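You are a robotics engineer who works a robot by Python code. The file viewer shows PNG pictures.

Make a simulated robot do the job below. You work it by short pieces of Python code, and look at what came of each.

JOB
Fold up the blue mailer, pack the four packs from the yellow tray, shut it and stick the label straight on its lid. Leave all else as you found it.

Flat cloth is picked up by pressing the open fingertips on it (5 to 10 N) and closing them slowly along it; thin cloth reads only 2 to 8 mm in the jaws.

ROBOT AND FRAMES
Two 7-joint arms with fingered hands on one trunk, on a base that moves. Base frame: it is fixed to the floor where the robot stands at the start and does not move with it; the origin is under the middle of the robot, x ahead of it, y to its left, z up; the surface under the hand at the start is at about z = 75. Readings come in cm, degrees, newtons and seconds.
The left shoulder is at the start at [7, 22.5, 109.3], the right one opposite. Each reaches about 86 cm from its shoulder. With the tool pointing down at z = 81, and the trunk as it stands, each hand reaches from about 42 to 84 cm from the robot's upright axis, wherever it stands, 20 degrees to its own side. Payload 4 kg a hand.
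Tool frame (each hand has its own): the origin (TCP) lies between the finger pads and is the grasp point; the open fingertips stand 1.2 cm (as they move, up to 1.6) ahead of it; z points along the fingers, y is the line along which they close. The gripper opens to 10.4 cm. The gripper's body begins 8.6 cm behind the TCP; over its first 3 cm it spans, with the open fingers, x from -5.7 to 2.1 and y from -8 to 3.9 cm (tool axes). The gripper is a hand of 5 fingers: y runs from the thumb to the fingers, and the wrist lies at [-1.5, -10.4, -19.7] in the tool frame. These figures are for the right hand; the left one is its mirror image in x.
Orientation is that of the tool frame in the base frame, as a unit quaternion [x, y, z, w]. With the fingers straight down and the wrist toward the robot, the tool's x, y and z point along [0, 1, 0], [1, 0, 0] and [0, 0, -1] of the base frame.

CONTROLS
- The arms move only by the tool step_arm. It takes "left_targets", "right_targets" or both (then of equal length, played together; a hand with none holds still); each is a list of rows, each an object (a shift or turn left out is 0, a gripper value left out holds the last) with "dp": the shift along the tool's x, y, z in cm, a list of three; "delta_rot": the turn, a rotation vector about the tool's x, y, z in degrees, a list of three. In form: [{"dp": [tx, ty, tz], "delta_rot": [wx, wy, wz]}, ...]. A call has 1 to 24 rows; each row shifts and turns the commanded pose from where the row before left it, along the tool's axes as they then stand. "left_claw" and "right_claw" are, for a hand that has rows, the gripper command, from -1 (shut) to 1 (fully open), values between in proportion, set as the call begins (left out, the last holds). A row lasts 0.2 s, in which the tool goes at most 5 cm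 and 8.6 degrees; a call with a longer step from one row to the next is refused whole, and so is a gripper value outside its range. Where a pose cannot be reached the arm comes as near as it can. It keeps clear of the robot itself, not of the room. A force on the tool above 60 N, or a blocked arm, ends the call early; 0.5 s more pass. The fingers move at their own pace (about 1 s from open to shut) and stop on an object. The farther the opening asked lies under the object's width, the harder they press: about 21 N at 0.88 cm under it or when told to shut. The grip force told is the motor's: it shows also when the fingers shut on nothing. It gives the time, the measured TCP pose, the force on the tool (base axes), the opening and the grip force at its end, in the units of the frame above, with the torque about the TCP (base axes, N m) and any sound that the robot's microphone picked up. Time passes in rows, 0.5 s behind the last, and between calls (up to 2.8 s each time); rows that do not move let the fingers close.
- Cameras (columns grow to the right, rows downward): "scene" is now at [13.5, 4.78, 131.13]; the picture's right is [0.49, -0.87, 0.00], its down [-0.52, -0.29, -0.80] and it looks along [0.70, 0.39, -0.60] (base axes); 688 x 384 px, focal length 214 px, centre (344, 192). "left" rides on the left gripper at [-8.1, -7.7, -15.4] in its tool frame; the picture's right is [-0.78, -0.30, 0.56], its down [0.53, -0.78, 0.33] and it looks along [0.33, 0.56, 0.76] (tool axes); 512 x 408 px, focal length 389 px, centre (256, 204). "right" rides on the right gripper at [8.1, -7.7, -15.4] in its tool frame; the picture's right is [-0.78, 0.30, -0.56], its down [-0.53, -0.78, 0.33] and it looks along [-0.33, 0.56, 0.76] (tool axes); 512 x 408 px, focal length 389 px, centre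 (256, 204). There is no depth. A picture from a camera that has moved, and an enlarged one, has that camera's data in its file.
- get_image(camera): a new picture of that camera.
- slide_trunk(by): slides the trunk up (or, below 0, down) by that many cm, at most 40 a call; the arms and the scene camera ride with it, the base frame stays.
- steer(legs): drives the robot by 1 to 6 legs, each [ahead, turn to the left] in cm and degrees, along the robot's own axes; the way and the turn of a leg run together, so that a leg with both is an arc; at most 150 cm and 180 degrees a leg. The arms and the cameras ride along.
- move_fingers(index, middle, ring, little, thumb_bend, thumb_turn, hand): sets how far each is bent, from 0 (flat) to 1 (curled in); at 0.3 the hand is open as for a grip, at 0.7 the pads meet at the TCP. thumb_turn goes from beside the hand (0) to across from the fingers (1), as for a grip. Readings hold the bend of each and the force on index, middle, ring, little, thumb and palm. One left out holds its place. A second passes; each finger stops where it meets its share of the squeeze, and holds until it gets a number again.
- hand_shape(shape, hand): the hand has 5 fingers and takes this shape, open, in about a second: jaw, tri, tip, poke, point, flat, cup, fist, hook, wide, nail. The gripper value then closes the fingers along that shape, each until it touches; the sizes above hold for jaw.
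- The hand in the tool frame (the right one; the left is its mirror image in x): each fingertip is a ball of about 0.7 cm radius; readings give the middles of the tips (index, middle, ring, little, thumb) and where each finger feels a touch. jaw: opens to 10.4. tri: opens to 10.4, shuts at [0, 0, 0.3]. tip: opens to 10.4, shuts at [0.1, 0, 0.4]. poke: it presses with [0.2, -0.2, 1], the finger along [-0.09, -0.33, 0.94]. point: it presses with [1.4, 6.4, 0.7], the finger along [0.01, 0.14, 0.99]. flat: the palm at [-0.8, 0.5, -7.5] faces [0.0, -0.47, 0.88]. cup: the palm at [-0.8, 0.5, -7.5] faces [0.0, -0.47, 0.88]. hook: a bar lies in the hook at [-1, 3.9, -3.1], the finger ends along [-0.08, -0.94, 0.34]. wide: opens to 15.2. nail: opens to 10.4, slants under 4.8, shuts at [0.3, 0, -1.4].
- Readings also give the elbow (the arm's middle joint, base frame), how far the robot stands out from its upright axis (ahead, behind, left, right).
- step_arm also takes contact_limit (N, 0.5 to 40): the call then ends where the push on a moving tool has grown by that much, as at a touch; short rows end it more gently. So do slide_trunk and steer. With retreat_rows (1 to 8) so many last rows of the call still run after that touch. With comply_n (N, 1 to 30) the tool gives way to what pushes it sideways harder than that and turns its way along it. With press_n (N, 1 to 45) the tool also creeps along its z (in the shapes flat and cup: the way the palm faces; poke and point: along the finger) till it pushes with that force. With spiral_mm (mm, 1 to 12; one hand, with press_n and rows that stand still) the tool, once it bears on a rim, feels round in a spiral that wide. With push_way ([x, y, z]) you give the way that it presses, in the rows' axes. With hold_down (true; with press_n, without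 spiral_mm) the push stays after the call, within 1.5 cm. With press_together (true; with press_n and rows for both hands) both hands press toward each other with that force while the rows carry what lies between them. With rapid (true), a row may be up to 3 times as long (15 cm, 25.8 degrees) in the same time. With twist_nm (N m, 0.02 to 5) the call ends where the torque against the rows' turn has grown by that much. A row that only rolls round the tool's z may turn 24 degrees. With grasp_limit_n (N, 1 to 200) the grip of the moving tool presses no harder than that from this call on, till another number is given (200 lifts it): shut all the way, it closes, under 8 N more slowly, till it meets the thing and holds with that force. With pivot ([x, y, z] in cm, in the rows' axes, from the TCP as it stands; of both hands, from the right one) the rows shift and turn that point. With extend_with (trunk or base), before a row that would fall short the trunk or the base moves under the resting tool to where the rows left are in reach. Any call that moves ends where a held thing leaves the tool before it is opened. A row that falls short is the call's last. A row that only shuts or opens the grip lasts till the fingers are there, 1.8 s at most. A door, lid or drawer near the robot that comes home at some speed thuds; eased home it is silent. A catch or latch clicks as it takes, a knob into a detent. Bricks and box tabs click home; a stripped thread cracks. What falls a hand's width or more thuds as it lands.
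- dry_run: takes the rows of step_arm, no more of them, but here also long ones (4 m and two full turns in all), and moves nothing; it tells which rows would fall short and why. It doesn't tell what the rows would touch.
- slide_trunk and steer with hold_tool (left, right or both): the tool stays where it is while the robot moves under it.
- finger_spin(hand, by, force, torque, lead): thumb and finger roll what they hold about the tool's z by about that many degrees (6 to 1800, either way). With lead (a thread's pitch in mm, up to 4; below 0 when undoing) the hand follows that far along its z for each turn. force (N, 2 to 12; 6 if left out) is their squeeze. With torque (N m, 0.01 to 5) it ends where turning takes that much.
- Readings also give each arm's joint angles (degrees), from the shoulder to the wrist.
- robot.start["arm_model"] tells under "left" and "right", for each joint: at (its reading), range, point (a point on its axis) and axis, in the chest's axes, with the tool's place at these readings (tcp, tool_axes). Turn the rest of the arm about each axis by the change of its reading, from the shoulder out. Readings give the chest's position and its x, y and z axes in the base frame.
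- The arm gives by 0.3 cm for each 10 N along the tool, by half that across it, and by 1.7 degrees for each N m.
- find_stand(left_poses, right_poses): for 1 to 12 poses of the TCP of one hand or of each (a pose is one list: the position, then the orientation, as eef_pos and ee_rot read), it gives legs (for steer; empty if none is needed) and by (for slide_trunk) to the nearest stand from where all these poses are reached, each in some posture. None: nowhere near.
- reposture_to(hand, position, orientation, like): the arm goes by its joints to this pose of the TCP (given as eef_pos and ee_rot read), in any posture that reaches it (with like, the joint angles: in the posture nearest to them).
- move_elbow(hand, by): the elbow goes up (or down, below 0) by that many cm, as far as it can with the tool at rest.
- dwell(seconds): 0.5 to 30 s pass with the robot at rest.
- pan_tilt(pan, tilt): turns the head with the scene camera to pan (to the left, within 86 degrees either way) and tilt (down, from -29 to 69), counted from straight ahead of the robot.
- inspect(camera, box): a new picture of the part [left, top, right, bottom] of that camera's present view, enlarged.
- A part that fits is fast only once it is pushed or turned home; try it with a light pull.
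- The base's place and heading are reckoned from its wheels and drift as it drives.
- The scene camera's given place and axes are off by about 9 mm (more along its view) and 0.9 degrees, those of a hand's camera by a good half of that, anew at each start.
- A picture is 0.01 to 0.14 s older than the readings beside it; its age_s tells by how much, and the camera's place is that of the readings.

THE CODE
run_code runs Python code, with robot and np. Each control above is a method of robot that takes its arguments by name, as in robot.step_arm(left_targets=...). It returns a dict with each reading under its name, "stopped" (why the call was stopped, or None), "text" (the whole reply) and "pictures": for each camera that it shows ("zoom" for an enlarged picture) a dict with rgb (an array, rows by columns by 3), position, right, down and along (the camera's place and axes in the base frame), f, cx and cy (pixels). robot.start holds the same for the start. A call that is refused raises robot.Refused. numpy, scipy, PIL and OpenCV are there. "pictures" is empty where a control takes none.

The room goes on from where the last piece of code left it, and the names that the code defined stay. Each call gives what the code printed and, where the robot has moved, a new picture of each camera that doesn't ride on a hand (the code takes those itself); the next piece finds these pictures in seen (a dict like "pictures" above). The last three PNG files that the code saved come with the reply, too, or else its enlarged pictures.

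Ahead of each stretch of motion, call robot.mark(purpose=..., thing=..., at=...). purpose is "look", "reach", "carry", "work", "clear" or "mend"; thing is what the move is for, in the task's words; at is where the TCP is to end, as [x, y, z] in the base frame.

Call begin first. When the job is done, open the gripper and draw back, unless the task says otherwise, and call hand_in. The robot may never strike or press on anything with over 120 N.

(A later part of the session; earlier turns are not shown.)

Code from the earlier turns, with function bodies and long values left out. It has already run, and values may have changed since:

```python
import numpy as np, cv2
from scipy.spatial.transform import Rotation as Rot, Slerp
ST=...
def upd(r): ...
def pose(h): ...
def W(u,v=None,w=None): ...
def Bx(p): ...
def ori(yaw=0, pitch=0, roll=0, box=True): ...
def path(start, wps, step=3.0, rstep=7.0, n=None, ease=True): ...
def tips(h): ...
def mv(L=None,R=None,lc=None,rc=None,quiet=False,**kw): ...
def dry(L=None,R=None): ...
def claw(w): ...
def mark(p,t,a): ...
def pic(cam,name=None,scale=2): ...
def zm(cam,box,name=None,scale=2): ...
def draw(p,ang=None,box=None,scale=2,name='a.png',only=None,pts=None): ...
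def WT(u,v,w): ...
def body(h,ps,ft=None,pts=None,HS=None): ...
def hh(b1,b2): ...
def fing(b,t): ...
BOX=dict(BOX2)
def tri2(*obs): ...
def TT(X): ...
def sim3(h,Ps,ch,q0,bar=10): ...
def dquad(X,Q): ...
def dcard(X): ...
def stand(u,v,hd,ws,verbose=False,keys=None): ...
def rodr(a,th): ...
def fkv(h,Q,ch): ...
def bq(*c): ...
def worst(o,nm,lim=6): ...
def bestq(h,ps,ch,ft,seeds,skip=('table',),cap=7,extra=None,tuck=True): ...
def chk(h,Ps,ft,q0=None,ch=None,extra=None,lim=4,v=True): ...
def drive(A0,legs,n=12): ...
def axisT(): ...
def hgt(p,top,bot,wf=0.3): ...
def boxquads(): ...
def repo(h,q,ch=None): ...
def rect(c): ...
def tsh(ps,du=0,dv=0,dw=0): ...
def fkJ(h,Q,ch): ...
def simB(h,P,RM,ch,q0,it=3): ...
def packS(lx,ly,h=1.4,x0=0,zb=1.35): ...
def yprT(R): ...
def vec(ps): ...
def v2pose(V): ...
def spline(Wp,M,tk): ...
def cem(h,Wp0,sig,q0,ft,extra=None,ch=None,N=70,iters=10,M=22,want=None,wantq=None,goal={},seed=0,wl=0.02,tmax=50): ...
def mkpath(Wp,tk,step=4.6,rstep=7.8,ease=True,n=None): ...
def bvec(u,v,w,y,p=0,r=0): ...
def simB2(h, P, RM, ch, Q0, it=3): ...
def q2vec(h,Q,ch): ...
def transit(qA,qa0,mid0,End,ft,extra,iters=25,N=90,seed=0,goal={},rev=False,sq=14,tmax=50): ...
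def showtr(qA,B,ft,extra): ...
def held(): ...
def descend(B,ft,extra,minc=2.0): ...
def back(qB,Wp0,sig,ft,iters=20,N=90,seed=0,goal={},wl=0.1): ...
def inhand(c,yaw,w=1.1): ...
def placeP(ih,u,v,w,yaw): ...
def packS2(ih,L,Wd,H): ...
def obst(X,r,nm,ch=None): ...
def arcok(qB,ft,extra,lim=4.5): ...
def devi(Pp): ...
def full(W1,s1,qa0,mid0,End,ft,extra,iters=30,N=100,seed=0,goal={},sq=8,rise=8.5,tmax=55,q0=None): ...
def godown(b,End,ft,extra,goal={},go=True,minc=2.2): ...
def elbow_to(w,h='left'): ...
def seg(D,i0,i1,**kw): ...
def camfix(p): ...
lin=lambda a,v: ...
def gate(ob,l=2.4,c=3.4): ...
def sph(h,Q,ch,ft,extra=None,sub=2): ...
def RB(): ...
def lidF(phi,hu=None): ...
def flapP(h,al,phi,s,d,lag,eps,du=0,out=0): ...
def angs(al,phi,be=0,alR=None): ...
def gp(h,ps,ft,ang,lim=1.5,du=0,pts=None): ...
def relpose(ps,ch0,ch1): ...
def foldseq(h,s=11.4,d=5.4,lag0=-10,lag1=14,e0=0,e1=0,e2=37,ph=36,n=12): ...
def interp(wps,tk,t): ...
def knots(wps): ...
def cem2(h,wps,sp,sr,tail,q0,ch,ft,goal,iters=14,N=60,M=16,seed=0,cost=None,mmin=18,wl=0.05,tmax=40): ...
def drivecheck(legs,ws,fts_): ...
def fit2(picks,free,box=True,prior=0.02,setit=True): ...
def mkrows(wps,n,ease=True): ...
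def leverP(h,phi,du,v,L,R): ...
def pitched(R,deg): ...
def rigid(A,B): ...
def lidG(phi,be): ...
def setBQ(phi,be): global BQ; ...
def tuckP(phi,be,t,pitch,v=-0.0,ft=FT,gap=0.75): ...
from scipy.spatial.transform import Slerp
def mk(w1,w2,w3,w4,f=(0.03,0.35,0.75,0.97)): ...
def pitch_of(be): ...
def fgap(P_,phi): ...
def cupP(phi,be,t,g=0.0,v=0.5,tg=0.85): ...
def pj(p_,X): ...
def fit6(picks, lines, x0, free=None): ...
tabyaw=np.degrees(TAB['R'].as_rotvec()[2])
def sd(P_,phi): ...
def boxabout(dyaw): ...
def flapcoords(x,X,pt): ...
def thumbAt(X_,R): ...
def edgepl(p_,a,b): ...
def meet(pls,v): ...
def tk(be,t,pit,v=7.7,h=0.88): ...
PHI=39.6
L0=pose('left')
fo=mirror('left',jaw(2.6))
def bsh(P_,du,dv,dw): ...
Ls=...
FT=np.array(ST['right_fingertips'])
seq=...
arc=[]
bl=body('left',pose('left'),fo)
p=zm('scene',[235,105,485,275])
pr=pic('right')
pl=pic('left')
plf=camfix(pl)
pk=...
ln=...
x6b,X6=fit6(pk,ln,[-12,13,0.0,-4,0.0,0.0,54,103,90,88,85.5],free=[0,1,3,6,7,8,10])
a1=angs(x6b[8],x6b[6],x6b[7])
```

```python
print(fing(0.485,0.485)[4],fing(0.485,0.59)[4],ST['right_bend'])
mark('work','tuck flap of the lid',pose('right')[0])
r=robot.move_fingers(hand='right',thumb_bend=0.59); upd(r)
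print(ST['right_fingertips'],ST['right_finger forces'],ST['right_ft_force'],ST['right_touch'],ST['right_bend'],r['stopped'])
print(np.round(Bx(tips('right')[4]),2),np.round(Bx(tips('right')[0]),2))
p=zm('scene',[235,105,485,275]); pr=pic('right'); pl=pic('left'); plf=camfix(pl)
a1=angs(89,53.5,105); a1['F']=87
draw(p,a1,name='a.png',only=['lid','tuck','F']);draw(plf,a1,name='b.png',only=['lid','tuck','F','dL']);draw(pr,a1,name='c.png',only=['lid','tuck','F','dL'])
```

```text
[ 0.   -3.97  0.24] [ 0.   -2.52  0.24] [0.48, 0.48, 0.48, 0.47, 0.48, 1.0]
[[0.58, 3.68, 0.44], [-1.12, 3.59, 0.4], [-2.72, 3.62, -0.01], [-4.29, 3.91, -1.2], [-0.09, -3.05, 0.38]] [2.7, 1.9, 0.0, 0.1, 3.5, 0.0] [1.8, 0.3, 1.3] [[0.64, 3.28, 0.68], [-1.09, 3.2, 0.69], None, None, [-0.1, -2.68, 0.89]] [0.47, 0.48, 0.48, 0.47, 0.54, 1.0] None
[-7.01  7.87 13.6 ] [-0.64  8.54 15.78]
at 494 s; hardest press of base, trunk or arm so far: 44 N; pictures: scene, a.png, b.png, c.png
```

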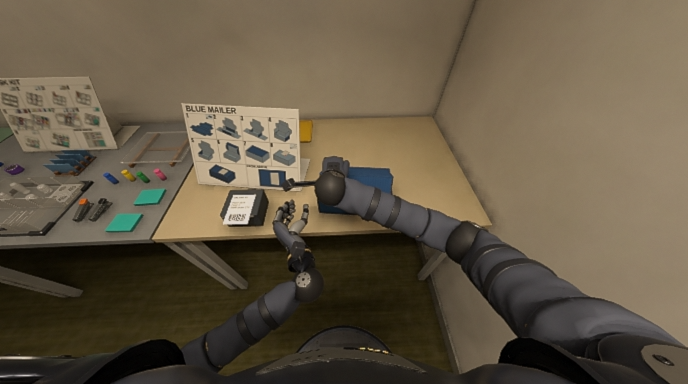

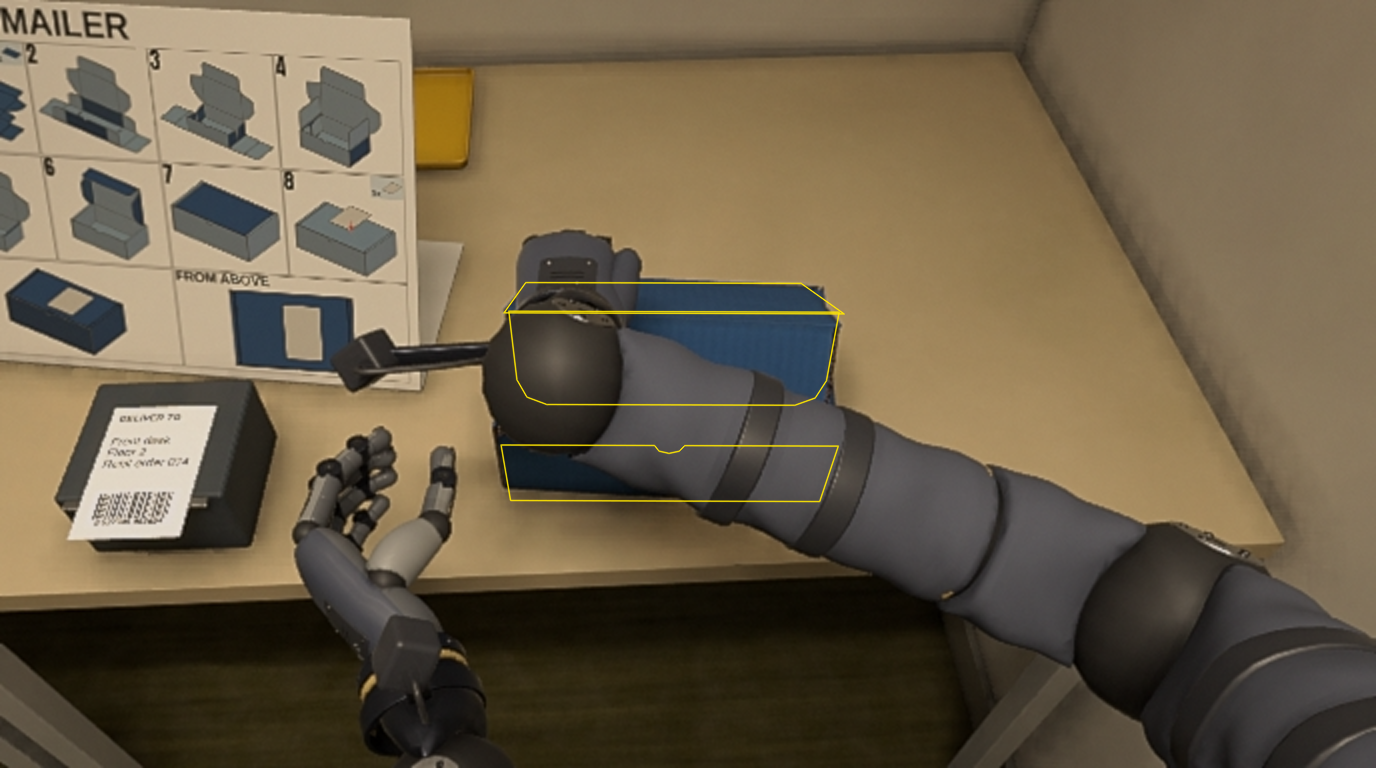

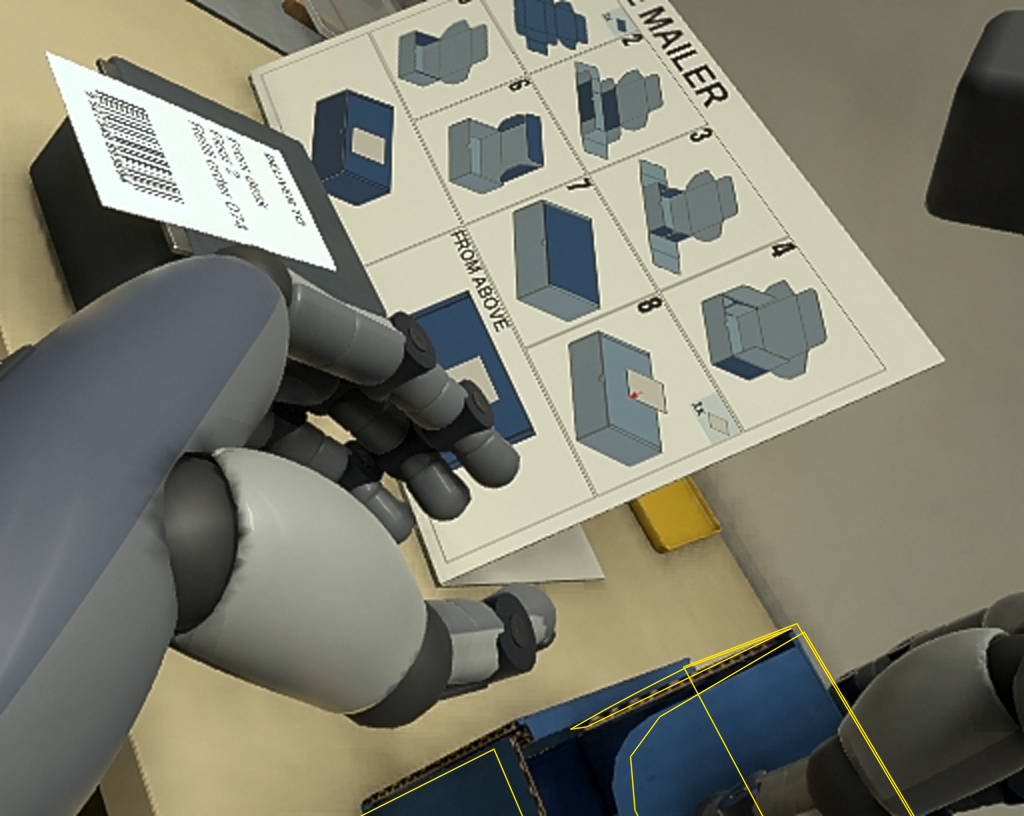

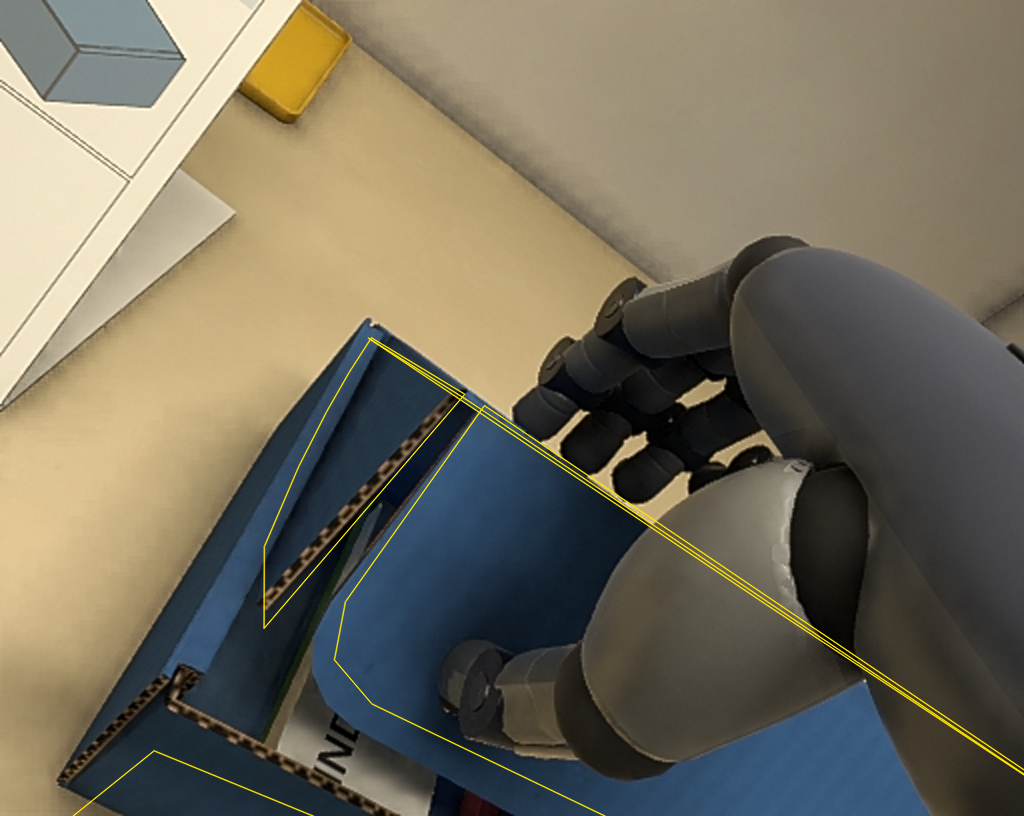

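```python
r=robot.dwell(seconds=0.6); upd(r)
print(ST['right_fingertips'],ST['right_finger forces'],ST['right_mean force'],ST['right_moment'],ST['right_touch'],ST['right_bend'],r['stopped'])
print(np.round(Bx(tips('right')[4]),2),np.round(Bx(tips('right')[0]),2))
p=zm('scene',[300,150,420,235],'a.png'); pr=pic('right','c.png'); pl=pic('left'); plf=camfix(pl); zl=zm('left',[160,270,480,408],'b.png'); zlf=camfix(zl)
```

```text
[[0.58, 3.68, 0.44], [-1.11, 3.74, 0.43], [-2.72, 3.62, -0.01], [-4.29, 3.91, -1.2], [-0.09, -3.05, 0.38]] [2.7, 1.8, 0.0, 0.0, 3.3, 0.0] [0.7, 0.41, 1.61] [-0.03, -0.04, 0.01] [[0.62, 3.32, 0.66], [-1.13, 3.2, 0.79], None, None, [-0.1, -2.61, 0.84]] [0.47, 0.47, 0.48, 0.47, 0.55, 1.0] None
[-7.04  7.88 13.61] [-0.67  8.55 15.79]
at 495 s; hardest press of base, trunk or arm so far: 44 N; pictures: scene, a.png, c.png, b.png
```

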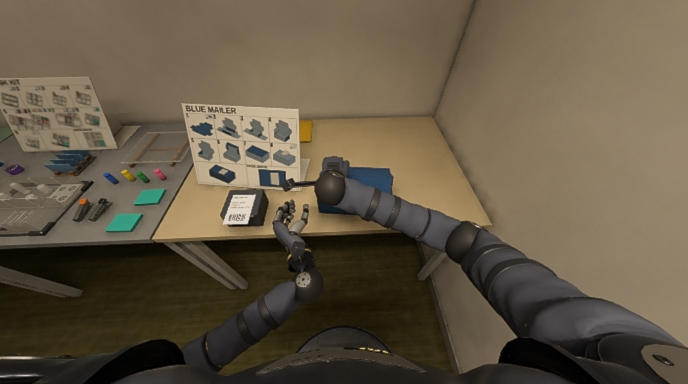

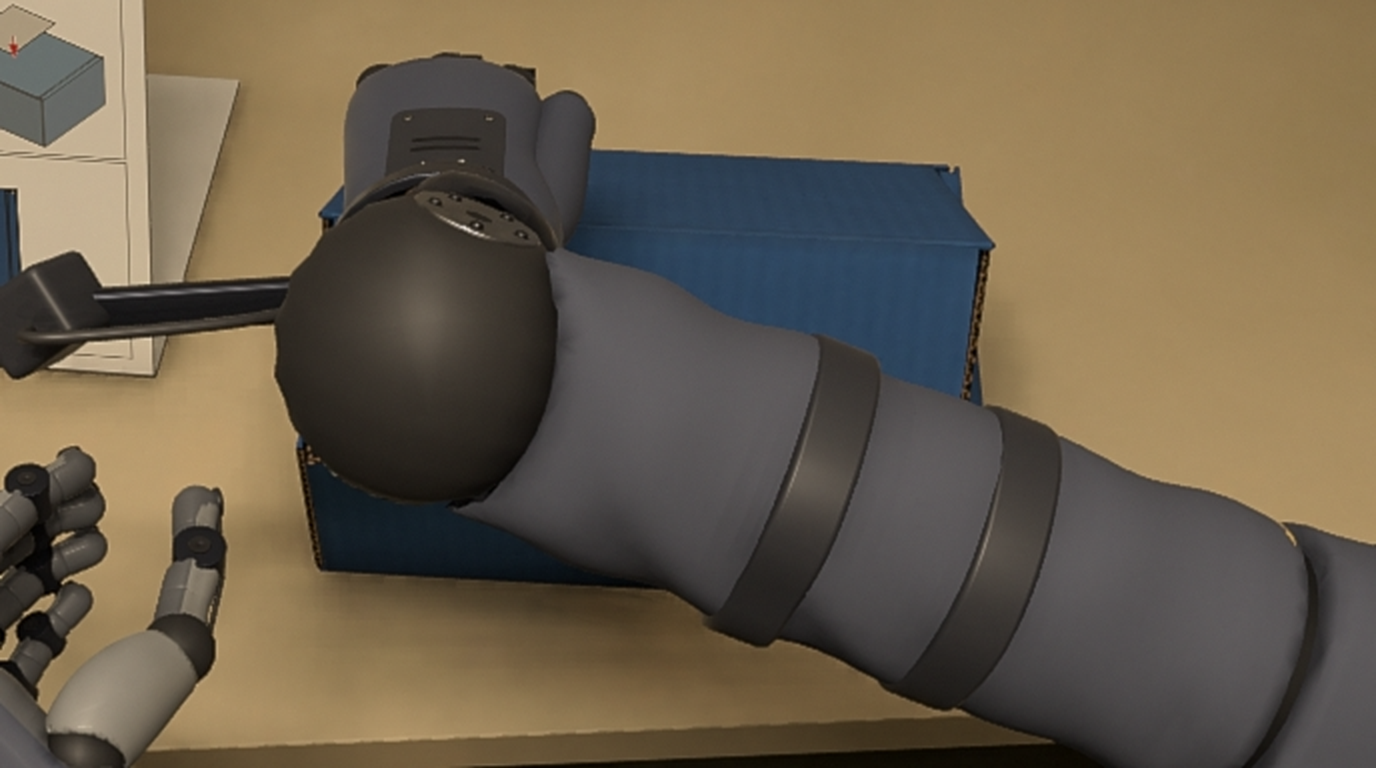

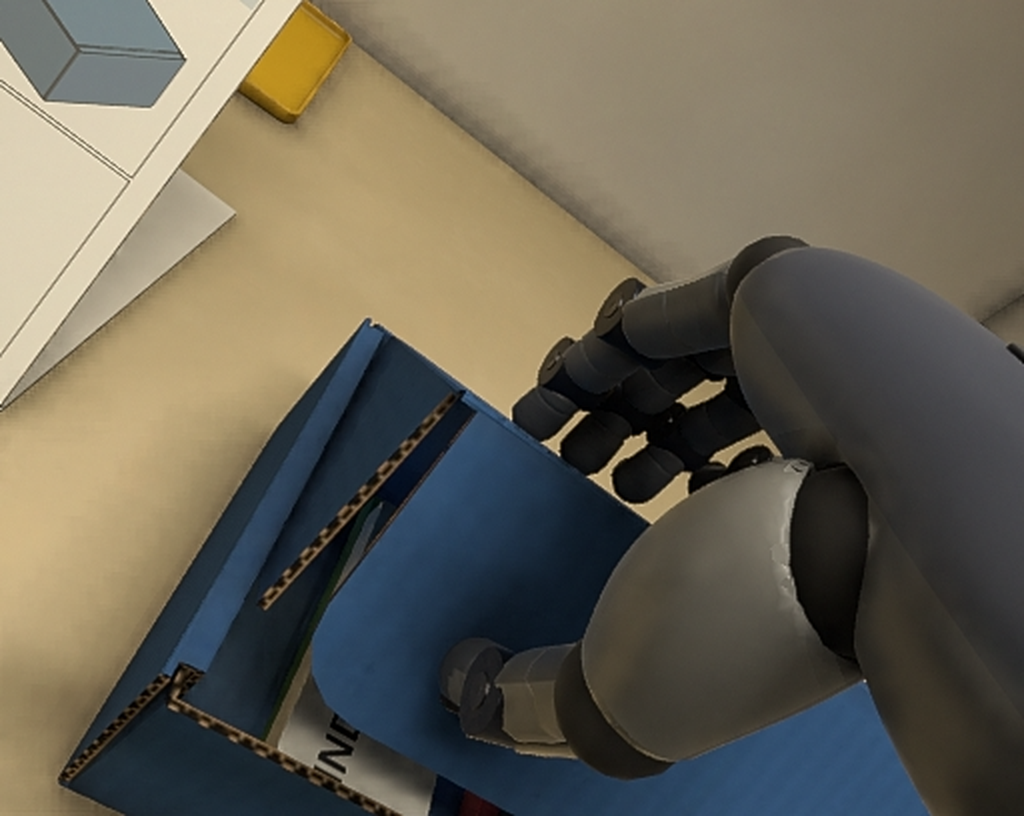

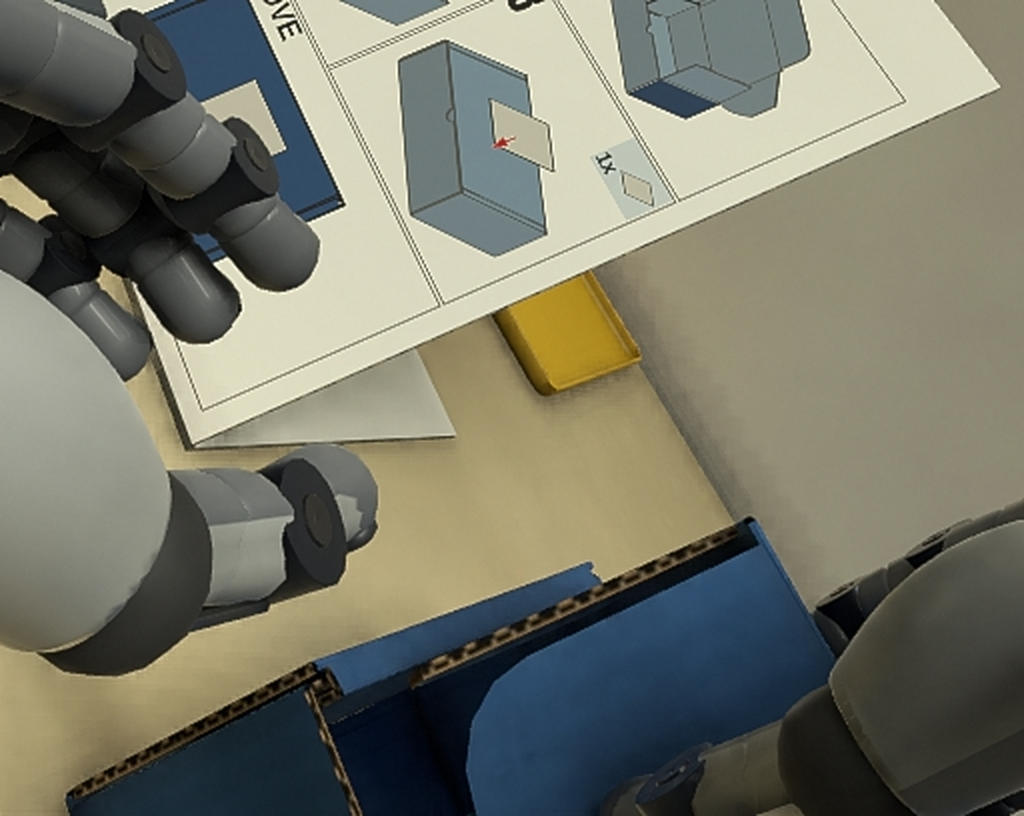

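```python
pk=[(p,322,569,'F',-8.2,12.34),(p,994,246,'lid',32.45,-11.9),(p,320,213,'lid',32.45,11.9),
    (zlf,750,520,'lid',32.45,11.9),(zlf,413,682,'dL',29,18.71),(zlf,306,692,'F',-16.22,12.34),(zlf,68,803,'F',-8.2,12.34),(pr,463,392,'lid',32.45,11.9),(pr,383,329,'lid',16.55,11.57),(pr,263,606,'dL',29,18.71),(pr,170,706,'F',-16.22,12.34),(pr,66,783,'F',-8.2,12.34)]
ln=[(p,620,586,'F',(-8.2,8),(-8.2,-8)),(p,600,151,'lid',(16.55,8),(16.55,-8)),(p,930,167,'lid',(16.55,8),(16.55,-8)),(zlf,355,810,'F',(-16.22,11),(-16.22,6)),(zlf,818,640,'lid',(32.45,11),(32.45,6)),
    (pr,360,799,'F',(-16.22,11),(-16.22,6)),(pr,400,755,'tuck',(39.75,8),(39.75,4)),(pr,510,813,'tuck',(39.75,8),(39.75,4)),(pr,638,523,'lid',(32.45,11),(32.45,0))]
x6b,X6=fit6(pk,ln,[-11,13,0.0,-4,0.0,0.0,56,100,90,88,85.5],free=[0,1,3,6,7,8,10])
x6,_=fit6(pk,ln,[-11,13,0.01,-4,0.01,0.01,56,100,90,88,85.5],free=[0,1,2,3,4,5,6,7,8,10])
BOX['c']=WT(x6b[0],x6b[1],0); BOX['yaw']=tabyaw+x6b[3]
for x in (x6b,x6):
  print([ (nm_,np.round(Bx(X6(x,nm_,u,v)),2).tolist()) for nm_,u,v in [('tuck',39.75,8),('tuck',32.45,8),('lid',16.55,8),('F',-16.22,8),('F',-8.2,12),('F',-8.2,-12),('B',8.2,12),('B',8.2,-12)]])
print(np.round(Bx(tips('right')[4]),2),np.round(Bx(tips('right')[0]),2))
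eT=edgepl(pr,(400,755),(510,813)); eF=edgepl(pr,(215,726),(360,799)); eF2=edgepl(zlf,(318,712),(355,810)); eC=edgepl(pr,(480,403),(640,521)); eC2=edgepl(zlf,(760,537),(818,640)); eC3=edgepl(p,(600,228),(960,245))
print('F top',meet([eF,eF2],9),'crease',meet([eC,eC2,eC3],9))
print('tip line: u at w',[(w,round((eT[1]-eT[0][1]*6-eT[0][2]*w)/eT[0][0],2)) for w in (10,10.5,11,11.5,12)])
print(np.round(Bx(pr['position']),1))
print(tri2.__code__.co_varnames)
```

```text
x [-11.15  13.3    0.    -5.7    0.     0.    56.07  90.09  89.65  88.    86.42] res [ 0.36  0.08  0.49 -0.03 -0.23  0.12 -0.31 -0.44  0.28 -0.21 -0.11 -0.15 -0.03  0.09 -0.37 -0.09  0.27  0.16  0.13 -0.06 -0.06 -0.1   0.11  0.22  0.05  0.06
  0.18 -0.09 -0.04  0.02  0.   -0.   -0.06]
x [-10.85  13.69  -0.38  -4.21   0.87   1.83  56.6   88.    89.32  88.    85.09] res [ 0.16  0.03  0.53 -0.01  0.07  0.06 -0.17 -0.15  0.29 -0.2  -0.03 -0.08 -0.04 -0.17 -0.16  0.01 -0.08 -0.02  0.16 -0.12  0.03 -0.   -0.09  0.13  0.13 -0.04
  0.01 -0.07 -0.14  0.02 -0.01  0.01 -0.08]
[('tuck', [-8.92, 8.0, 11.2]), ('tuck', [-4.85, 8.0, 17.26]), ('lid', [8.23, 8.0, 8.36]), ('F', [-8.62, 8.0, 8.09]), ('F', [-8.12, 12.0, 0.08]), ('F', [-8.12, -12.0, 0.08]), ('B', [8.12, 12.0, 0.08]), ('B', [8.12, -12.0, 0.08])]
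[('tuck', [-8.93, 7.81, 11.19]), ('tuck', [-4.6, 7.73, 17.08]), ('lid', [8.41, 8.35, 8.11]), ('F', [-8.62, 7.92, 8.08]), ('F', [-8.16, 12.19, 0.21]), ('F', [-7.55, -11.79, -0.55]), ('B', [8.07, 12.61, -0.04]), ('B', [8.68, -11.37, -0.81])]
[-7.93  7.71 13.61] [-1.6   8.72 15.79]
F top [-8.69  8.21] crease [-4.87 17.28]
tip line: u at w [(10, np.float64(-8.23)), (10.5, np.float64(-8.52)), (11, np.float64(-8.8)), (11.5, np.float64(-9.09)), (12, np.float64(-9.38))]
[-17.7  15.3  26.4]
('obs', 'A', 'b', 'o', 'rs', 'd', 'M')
at 495 s; hardest press of base, trunk or arm so far: 44 N; pictures: none, as the robot has not moved
```

```python
def rayd(p_,px):
    d=np.array(p_['along'])+np.array(p_['right'])*(px[0]/2-p_['cx'])/p_['f']+np.array(p_['down'])*(px[1]/2-p_['cy'])/p_['f']; return np.array(p_['position']),d/np.linalg.norm(d)
def tri3(obs):
    A=np.zeros((3,3));b=np.zeros(3)
    for p_,px in obs:
        o,d=rayd(p_,px); M=np.eye(3)-np.outer(d,d); A+=M; b+=M@o
    X=np.linalg.solve(A,b); return X,[round(float(np.linalg.norm(np.cross(X-rayd(p_,px)[0],rayd(p_,px)[1]))),2) for p_,px in obs]
def onz(p_,px,w):
    o,d=rayd(p_,px); return o+d*((W(0,0,w)[2]-o[2])/d[2])
for nm_,a,b in [('outer front',(313,663),(165,675)),('inner front',(342,696),(204,676)),('outer back',(590,563),(367,320))]:
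    X,e=tri3([(zlf,a),(pr,b)]); print(nm_,np.round(Bx(X),2),e,np.round(Bx(onz(zlf,a,8.45)),2),np.round(Bx(onz(pr,b,8.45)),2))
L0=pose('left'); print(np.round(Bx(L0[0]),1),[np.round(Bx(L0[0]+L0[1].apply(e))-Bx(L0[0]),2) for e in np.eye(3)])
print([np.round(Bx(W(0,0,0)+ori(0,80,r_).apply([0,1,0])),2) for r_ in (0,45)],[np.round(Bx(W(0,0,0)+ori(0,80,r_).apply([0,0,1])),2) for r_ in (0,45)])
zr=zm('right',[20,300,140,400],'a.png')
```

```text
outer front [-8.17 12.69  8.26] [0.03, 0.03] [-8.43 12.64  8.45] [-8.28 12.75  8.45]
inner front [-7.82 11.87  8.37] [0.05, 0.05] [-7.89 11.82  8.45] [-7.88 11.94  8.45]
outer back [ 7.91 12.56  8.48] [0.06, 0.06] [ 8.06 12.52  8.45] [ 7.91 12.61  8.45]
[-15.9  16.5  14.9] [array([-0.08, -0.  , -1.  ]), array([ 0.2 ,  0.98, -0.02]), array([ 0.98, -0.2 , -0.08])]
[array([0.17, 0.  , 0.98]), array([0.17, 0.  , 0.98])] [array([ 0.98,  0.  , -0.17]), array([ 0.7 ,  0.71, -0.12])]
at 495 s; hardest press of base, trunk or arm so far: 44 N; pictures: a.png
```

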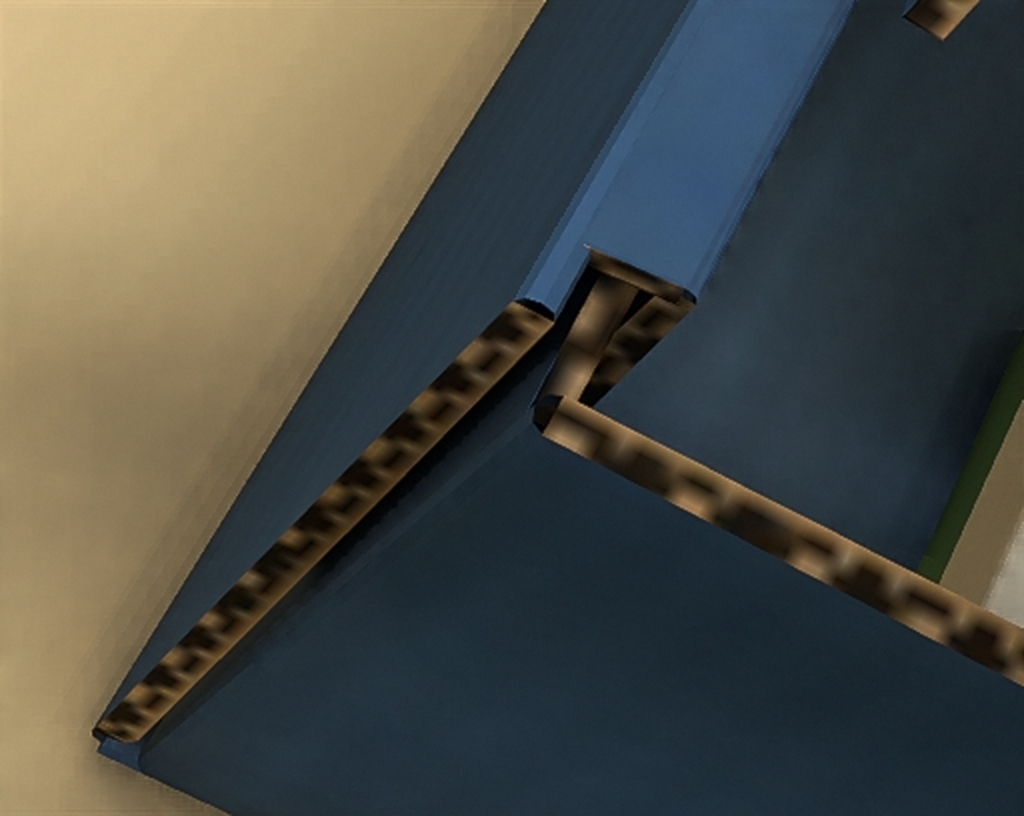

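```python
FT=np.array(ST['right_fingertips']); fo=np.array(ST['left_fingertips']); print(fo)
HU=8.25; PHI=56.2; setBQ(PHI,92)
def lthumb(u,v,w,R): return (W(u,v,w)-R.apply(fo[4]),R)
br=body('right',pose('right'),FT)
ent=[cupP(ph,be,4.6,g=-0.1,v=7.7,tg=0.8) for ph,be in ((57,104),(63,104),(69,103))]
print([(round(e[1],1),np.round(Bx(e[0][0]),1)) for e in ent])
for roll in (0,25,45,65):
    Rl=pitched(L0[1],8)*Rot.from_euler('z',roll,degrees=True)
    P_=lthumb(-7.3,12.42,9.1,Rl); b_=body('left',P_,fo)
    print(roll,np.round(Bx(P_[0]),1),gp('left',P_,fo,angs(89,PHI,92),lim=1.5),'|',hh(b_,br),[round(hh(b_,body('right',e[0],FT))[2],1) for e in ent])
    Q,ob,nm=chk('left',[L0]+list(path(L0,[P_])),fo)
```

```text
[[-0.62  2.07  0.44]
 [ 1.08  1.98  0.35]
 [ 2.85  1.99 -0.01]
 [ 4.2   2.27 -1.19]
 [ 0.09 -2.09  0.34]]
[(19.6, array([-4.6,  7.8, 14.3])), (25.6, array([-5.1,  7.8, 13. ])), (31.6, array([-5.6,  7.8, 11.6]))]
0 [-7.2 14.5  9.2] F/thumb:0.5 tuck/thumb:1.5 eFL/thumb:0.4 SL/thumb:-0.1 spL/thumb:-0.1 inL/thumb:0.0 dL/thumb:0.7 | ('cam', 'wrist', 2.8) [2.3, -0.7, -2.5]
left err 0.0 marg 29 q [11.0, 14.0, -50.0, 96.0, 120.0, 73.0, -11.0] E [-58.0, 49.0, 13.0] | F 0.2(thumb@6) L 0.1(thumb@6) tuck 0.6(thumb@5) flap 0.5(thumb@6)
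25 [-7.1 14.3 10. ] F/thumb:0.1 eFL/thumb:0.3 SL/thumb:-0.1 spL/thumb:-0.1 inL/thumb:-0.1 dL/thumb:0.7 | ('thumb', 'thumb', 4.6) [4.3, 1.7, -1.8]
left err 0.0 marg 29 q [13.0, 18.0, -56.0, 91.0, 106.0, 72.0, -18.0] E [-57.0, 51.0, 14.0] | F -0.2(thumb@6) L -0.1(thumb@6) tuck 0.9(thumb@5) flap 0.5(thumb@6)
45 [-7.  13.9 10.6] F/thumb:-0.2 eFL/thumb:0.1 SL/thumb:-0.2 spL/thumb:-0.3 inL/thumb:-0.2 dL/thumb:0.7 | ('thumb', 'thumb', 5.0) [4.6, 3.6, 1.7]
left err 0.0 marg 29 q [15.0, 21.0, -61.0, 89.0, 96.0, 71.0, -25.0] E [-56.0, 53.0, 15.0] | F -0.4(thumb@9) L -0.2(thumb@9) tuck 0.9(thumb@7) flap 0.5(thumb@9)
65 [-7.  13.3 11. ] F/thumb:-0.5 eFL/thumb:-0.3 SL/thumb:-0.4 spL/thumb:-0.3 inL/thumb:-0.2 dL/index:1.3 dL/thumb:0.7 | ('index', 'thumb', 4.7) [4.5, 3.7, 3.2]
left err 0.0 marg 29 q [18.0, 25.0, -64.0, 87.0, 87.0, 67.0, -32.0] E [-55.0, 55.0, 16.0] | F -0.5(thumb@12) L -0.2(thumb@12) lid 3.8(index@12) tuck 0.8(thumb@9) flap 0.5(thumb@12)
at 495 s; hardest press of base, trunk or arm so far: 44 N; pictures: none, as the robot has not moved
```

```python
Rl=pitched(L0[1],12)*Rot.from_euler('z',55,degrees=True)
P1=lthumb(-7.45,12.42,9.65,Rl); b_=body('left',P1,fo)
print(gp('left',P1,fo,angs(89,PHI,92),lim=1.5),'|',hh(b_,br),[round(hh(b_,body('right',e[0],FT))[2],1) for e in ent])
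sl=Slerp([0,1],Rot.concatenate([L0[1],Rl]))
Ls=list(path(L0,[lthumb(-12.5,14.4,11.8,sl(0.6)),lthumb(-8.8,13.1,10.2,sl(0.93)),P1],step=2.5,rstep=7.5))
Q,ob,nm=chk('left',[L0]+Ls,fo)
print([gp('left',P_,fo,angs(89,PHI,92),lim=1.0) for P_ in Ls],[round(hh(body('left',P_,fo),br)[2],1) for P_ in Ls])
dry(Ls,None)
```

```text
F/thumb:0.3 eFL/thumb:0.6 SL/thumb:0.3 spL/thumb:0.3 inL/thumb:0.3 dL/thumb:0.8 | ('thumb', 'thumb', 4.6) [4.3, 3.4, 1.8]
left err 0.0 marg 29 q [16.0, 24.0, -61.0, 92.0, 97.0, 67.0, -35.0] E [-56.0, 54.0, 15.0] | F 0.1(thumb@10) L 0.3(thumb@10) lid 4.0(index@10) tuck 1.0(thumb@9) flap 0.3(thumb@10)
['', '', '', '', '', '', '', '', 'F/thumb:0.8 eFL/thumb:1.0 SL/thumb:0.7 spL/thumb:0.8 inL/thumb:0.9', 'F/thumb:0.3 eFL/thumb:0.6 SL/thumb:0.3 spL/thumb:0.3 inL/thumb:0.3 dL/thumb:0.8'] [7.4, 7.3, 7.0, 6.7, 6.5, 6.4, 5.9, 5.1, 4.8, 4.6]
dry: every row is in reach
at 495 s; hardest press of base, trunk or arm so far: 44 N; pictures: scene
```

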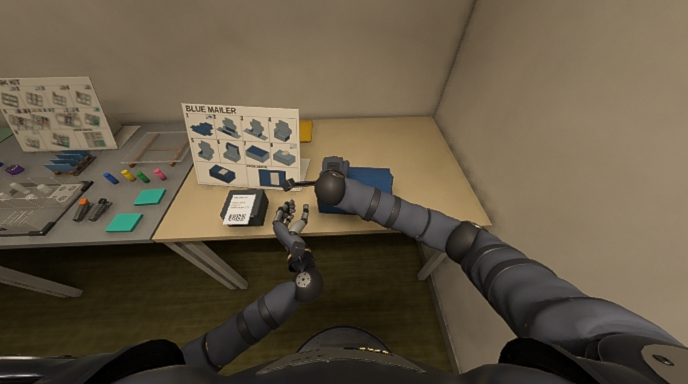

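```python
mark('reach','left wall of the blue mailer, to hold it down',P1[0])
r=mv(L=Ls)
print(np.round(Bx(tips('left')[4]),2))
pr=pic('right','c.png'); pl=pic('left','b.png')
```

```text
clock: 497.3 | right_touch: [[0.6, 3.19, 0.68], [-1.11, 3.14, 0.74], -, -, [0.0, -2.56, 0.82]] | left joints allow a turn about the tool's z of: [230.0, -100.0] | hardest press of base, trunk or arm so far: 44 N | stops so far: 1  
  left box [-6.91 13.71 11.34] F [ 0.2 -0.2 -0.3] M [-0.01, 0.02, 0.02] w 2.59 ff [0.1, 0.1, 0.0, 0.0, 0.1, 0.0] elb [0.85, 55.66, 90.32] q [16.4, 24.3, -61.2, 92.7, 97.8, 67.0, -35.5]
[-7.31 12.53  9.63]
at 497 s; hardest press of base, trunk or arm so far: 44 N; pictures: scene, c.png, b.png
```

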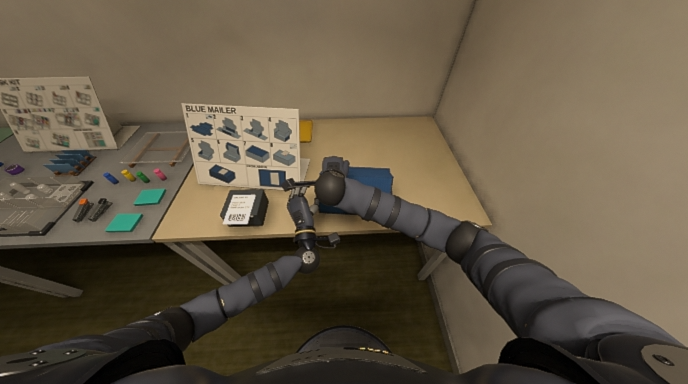

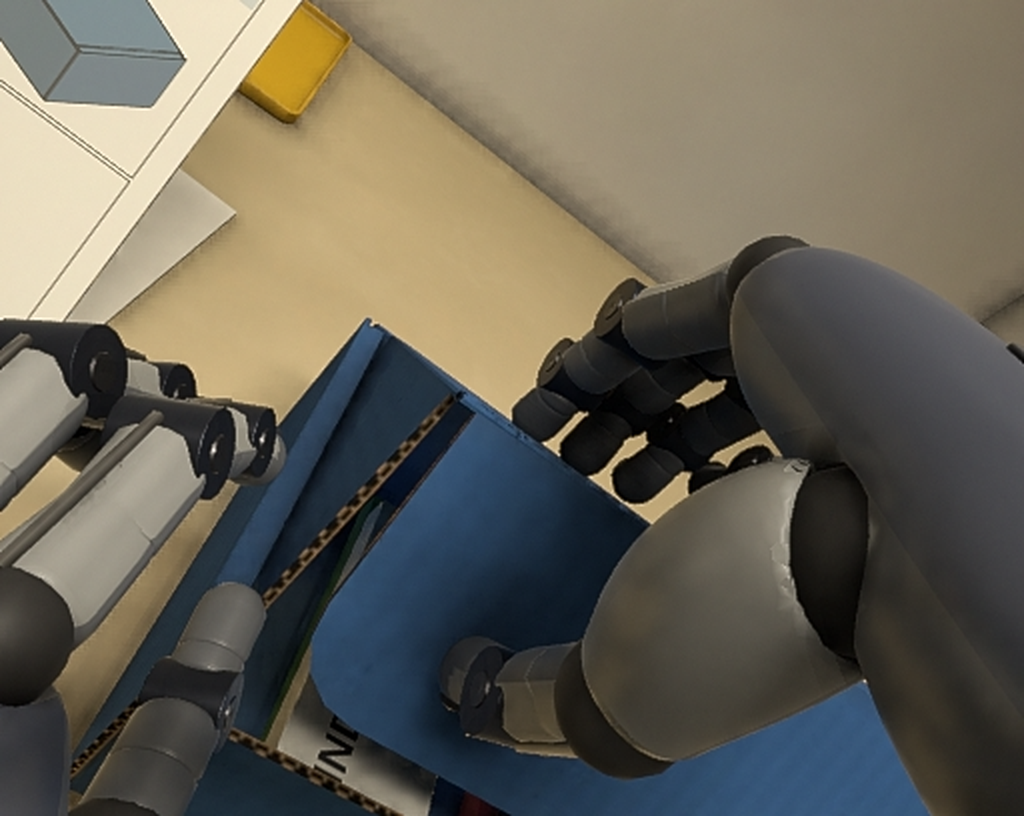

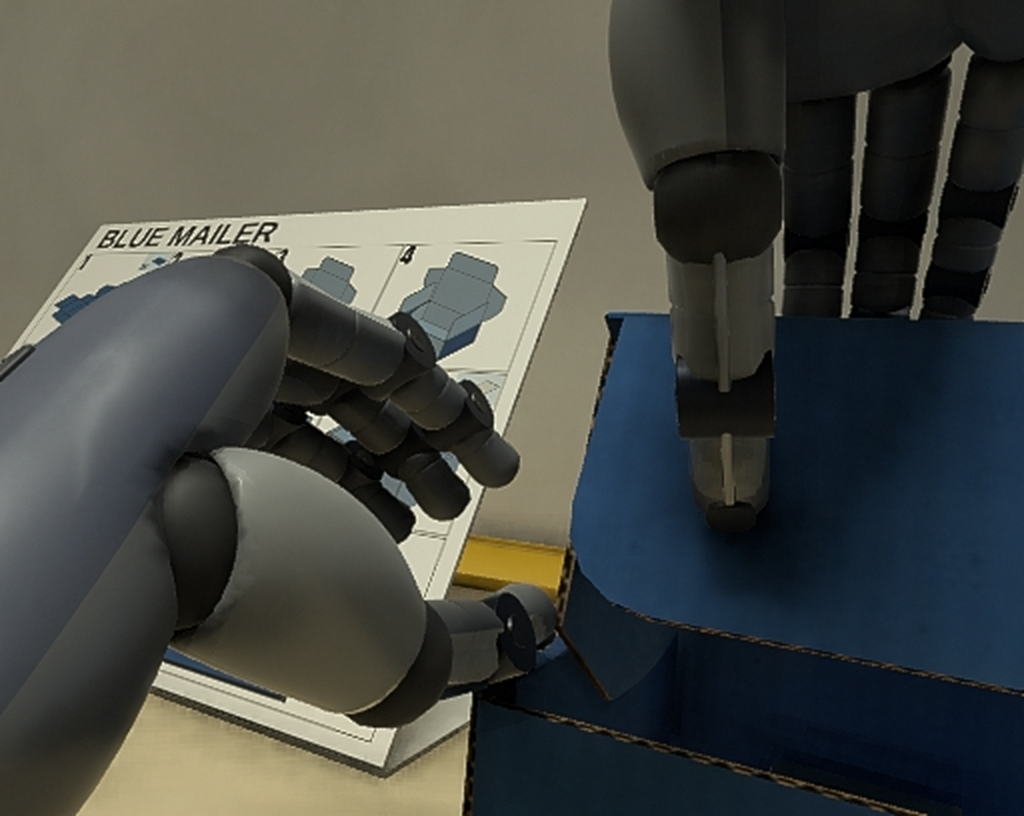

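```python
L1=pose('left'); dn=L1[1].inv().apply([0,0,-1])
T1=bsh(L1,-0.05,-0.12,-0.35)
mark('work','left wall of the blue mailer, held down',T1[0])
r=mv(L=[T1]*5,press_n=6,push_way=[float(a) for a in dn],hold_down=True)
print(np.round(Bx(tips('left')[4]),2), ST['left_touch'], ST['left_fingertips'][4])
L1=pose('left'); print(np.round(Bx(L1[0]+L1[1].apply(ST['left_touch'][4])),2))
pr=pic('right','c.png'); pl=pic('left','b.png'); plf=camfix(pl)
```

```text
clock: 498.8 | left_mean force: [0.03, 0.02, 4.27] | left_still pressing with: 6 | left_touch: [-, -, -, -, [0.49, -2.38, 0.44]] | right_mean force: [0.63, -0.03, 1.77] | right_touch: [[0.62, 3.21, 0.72], [-1.08, 3.19, 0.65], -, -, [-0.09, -2.56, 0.82]] | left joints allow a turn about the tool's z of: [350.0, -120.0] | hardest press of base, trunk or arm so far: 44 N | stops so far: 1  
  left box [-6.95 13.52 10.72] F [0.9 0.1 6.2] M [-0.08, 0.07, -0.02] w 2.75 ff [0.0, 0.1, 0.0, 0.1, 6.2, 0.1] elb [0.3, 55.23, 90.13] q [16.3, 23.7, -61.4, 91.1, 96.8, 67.3, -33.8]
[-7.26 12.38  9.52] [None, None, None, None, [0.49, -2.38, 0.44]] [-0.18, -1.65, 0.27]
[-7.36 12.46  8.53]
at 499 s; hardest press of base, trunk or arm so far: 44 N; pictures: scene, c.png, b.png
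```

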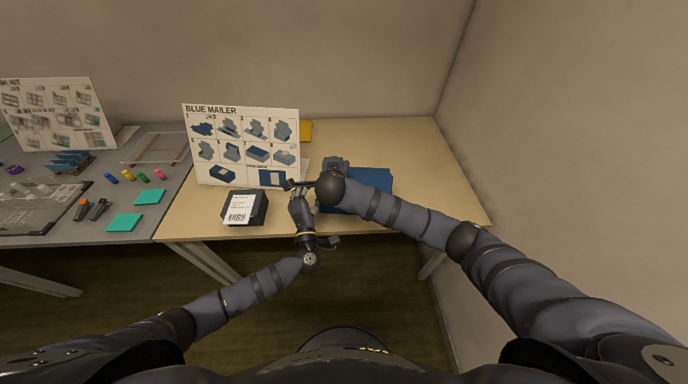

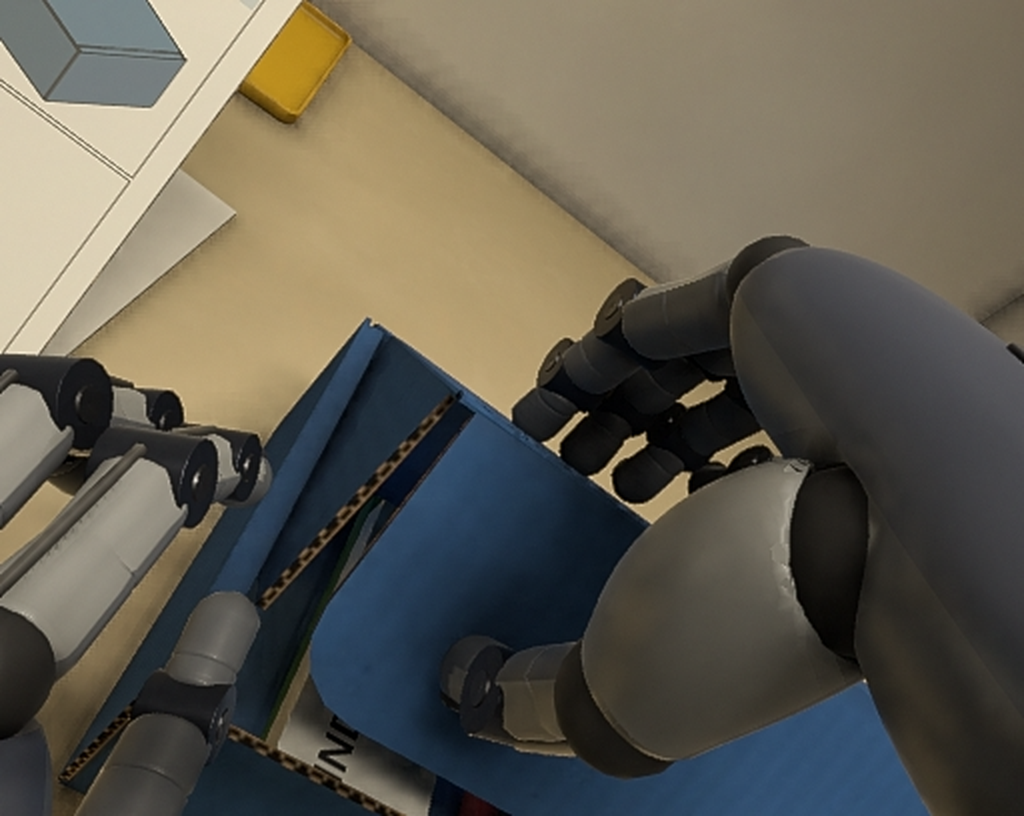

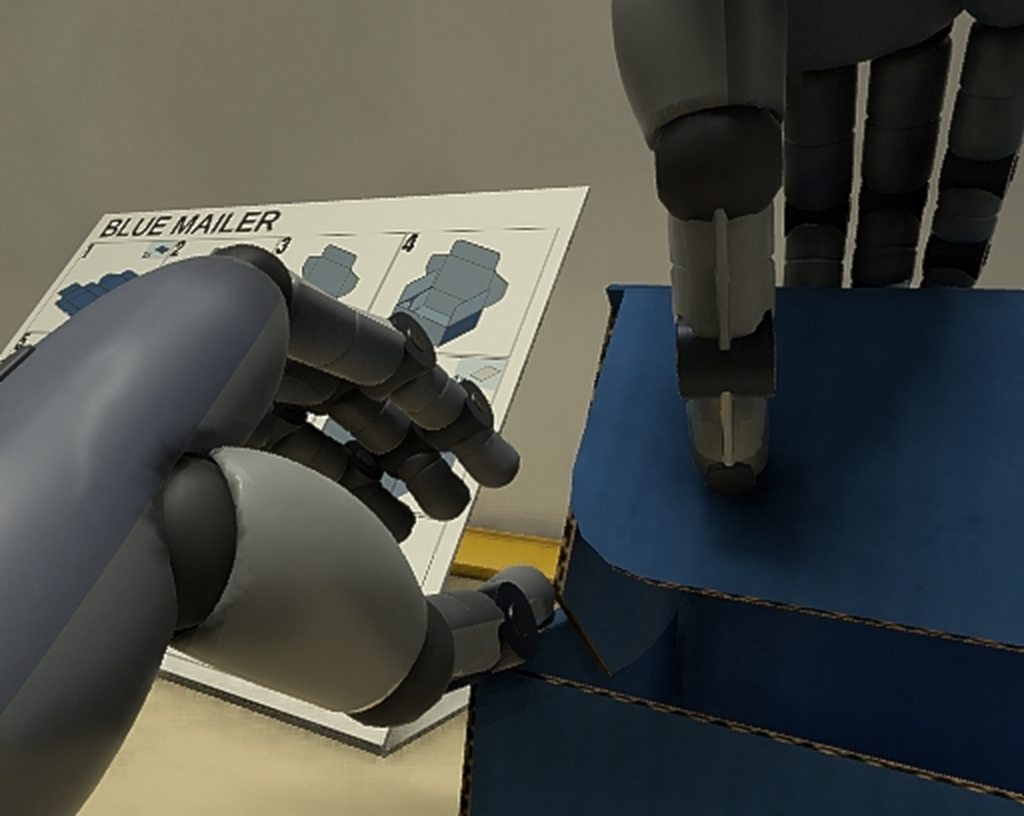

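```python
eT=edgepl(pr,(400,755),(510,813)); eT2=edgepl(plf,(680,588),(1015,646))
eF=edgepl(pr,(240,739),(360,799)); eF2=edgepl(plf,(560,681),(1015,793))
eC=edgepl(pr,(480,403),(640,521)); eC2=edgepl(plf,(630,286),(1015,289))
tip=meet([eT,eT2],6); Ft=meet([eF,eF2],6); Cc=meet([eC,eC2],6)
print('tip',tip,'F top',Ft,'crease',Cc,'dir',np.degrees(np.arctan2(-(tip-Cc)[0],(tip-Cc)[1])),np.linalg.norm(tip-Cc))
print(lidG(56.2,92)[3])
FT=np.array(ST['right_fingertips']); P0=pose('right')
print(np.round(Bx(tips('right')[4]),2),np.round(fgap(P0,56.2),2))
for be in (90,92,94): 
    H,es,en,C,et,nt=lidG(56.2,be); x=Bx(tips('right')[4])[[0,2]]-C; print(be,round(x@et,2),round(x@nt,2),np.round(C+7.3*et,2))
```

```text
tip [-8.62 10.54] F top [-8.77  8.21] crease [-4.8  17.24] dir 150.3173234485887 7.710946847904823
[-4.96 17.25]
[-8.04  7.69 13.51] [-0.25 12.38]
90 4.82 0.48 [-9.02 11.18]
92 4.8 0.64 [-8.81 11.04]
94 4.77 0.81 [-8.59 10.91]
at 499 s; hardest press of base, trunk or arm so far: 44 N; pictures: none, as the robot has not moved
```

```python
seq=[(56.3,97,4.77,-0.1),(56.6,101,4.75,-0.03),(57.3,104.5,4.75,-0.05),(59.2,105.5,4.75,-0.2),(61,105.5,4.75,-0.25)]
arc=[]; bl=body('left',pose('left'),np.array(ST['left_fingertips']))
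for ph,be,t,g in seq:
    P_,pit=cupP(ph,be,t,g=g,v=7.7,tg=0.8); arc.append(P_)
    print(ph,be,round(pit,1),np.round(Bx(P_[0]),1),np.round(fgap(P_,ph),1),round(hh(body('right',P_,FT),bl)[2],1))
dry(None,arc)
mark('work','lid of the blue mailer, tuck held in',arc[-1][0])
r=mv(R=arc)
print(ST['right_fingertips'],ST['left_ft_force'],ST['left_finger forces'])
pr=pic('right','c.png'); pl=pic('left','b.png'); plf=camfix(pl); p=zm('scene',[300,150,420,235],'a.png')
```

```text
56.3 97 22.4 [-5.2  7.8 14.8] [-0.1 12.4] 4.5
56.6 101 23.5 [-5.   7.8 14.6] [-0.  12.1] 4.4
57.3 104.5 23.6 [-4.8  7.8 14.3] [-0.1 11.8] 4.2
59.2 105.5 23.2 [-4.8  7.8 13.7] [-0.2 11.4] 3.9
61 105.5 24.3 [-5.   7.8 13.3] [-0.2 11.4] 3.6
dry: every row is in reach
clock: 500.3 | left_still pressing with: 6 | left_touch: [-, -, -, -, [0.56, -2.72, 0.51]] | right_touch: [[0.61, 2.95, 0.72], [-1.27, 2.97, 0.86], -, -, [-0.18, -2.66, 0.81]] | right joints allow a turn about the tool's z of: [60.0, -240.0] | hardest press of base, trunk or arm so far: 44 N | stops so far: 1  
  right box [-5.02  7.81 13.5 ] F [-5.2  0.1  5.3] M [-0.06, -0.15, 0.02] w 4.98 ff [1.9, 3.7, 0.0, 0.0, 3.6, 0.1] elb [18.71, -4.15, 97.4] q [46.4, 9.7, -71.7, 96.9, -12.1, -85.8, 74.7]
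[[0.6, 3.25, 0.39], [-1.08, 3.29, 0.36], [-2.72, 3.62, -0.01], [-4.29, 3.91, -1.2], [-0.14, -3.12, 0.49]] [3.7, 0.2, 8.4] [0.0, 0.0, 0.1, 0.1, 8.1, 0.0]
at 500 s; hardest press of base, trunk or arm so far: 44 N; pictures: scene, c.png, b.png, a.png
```

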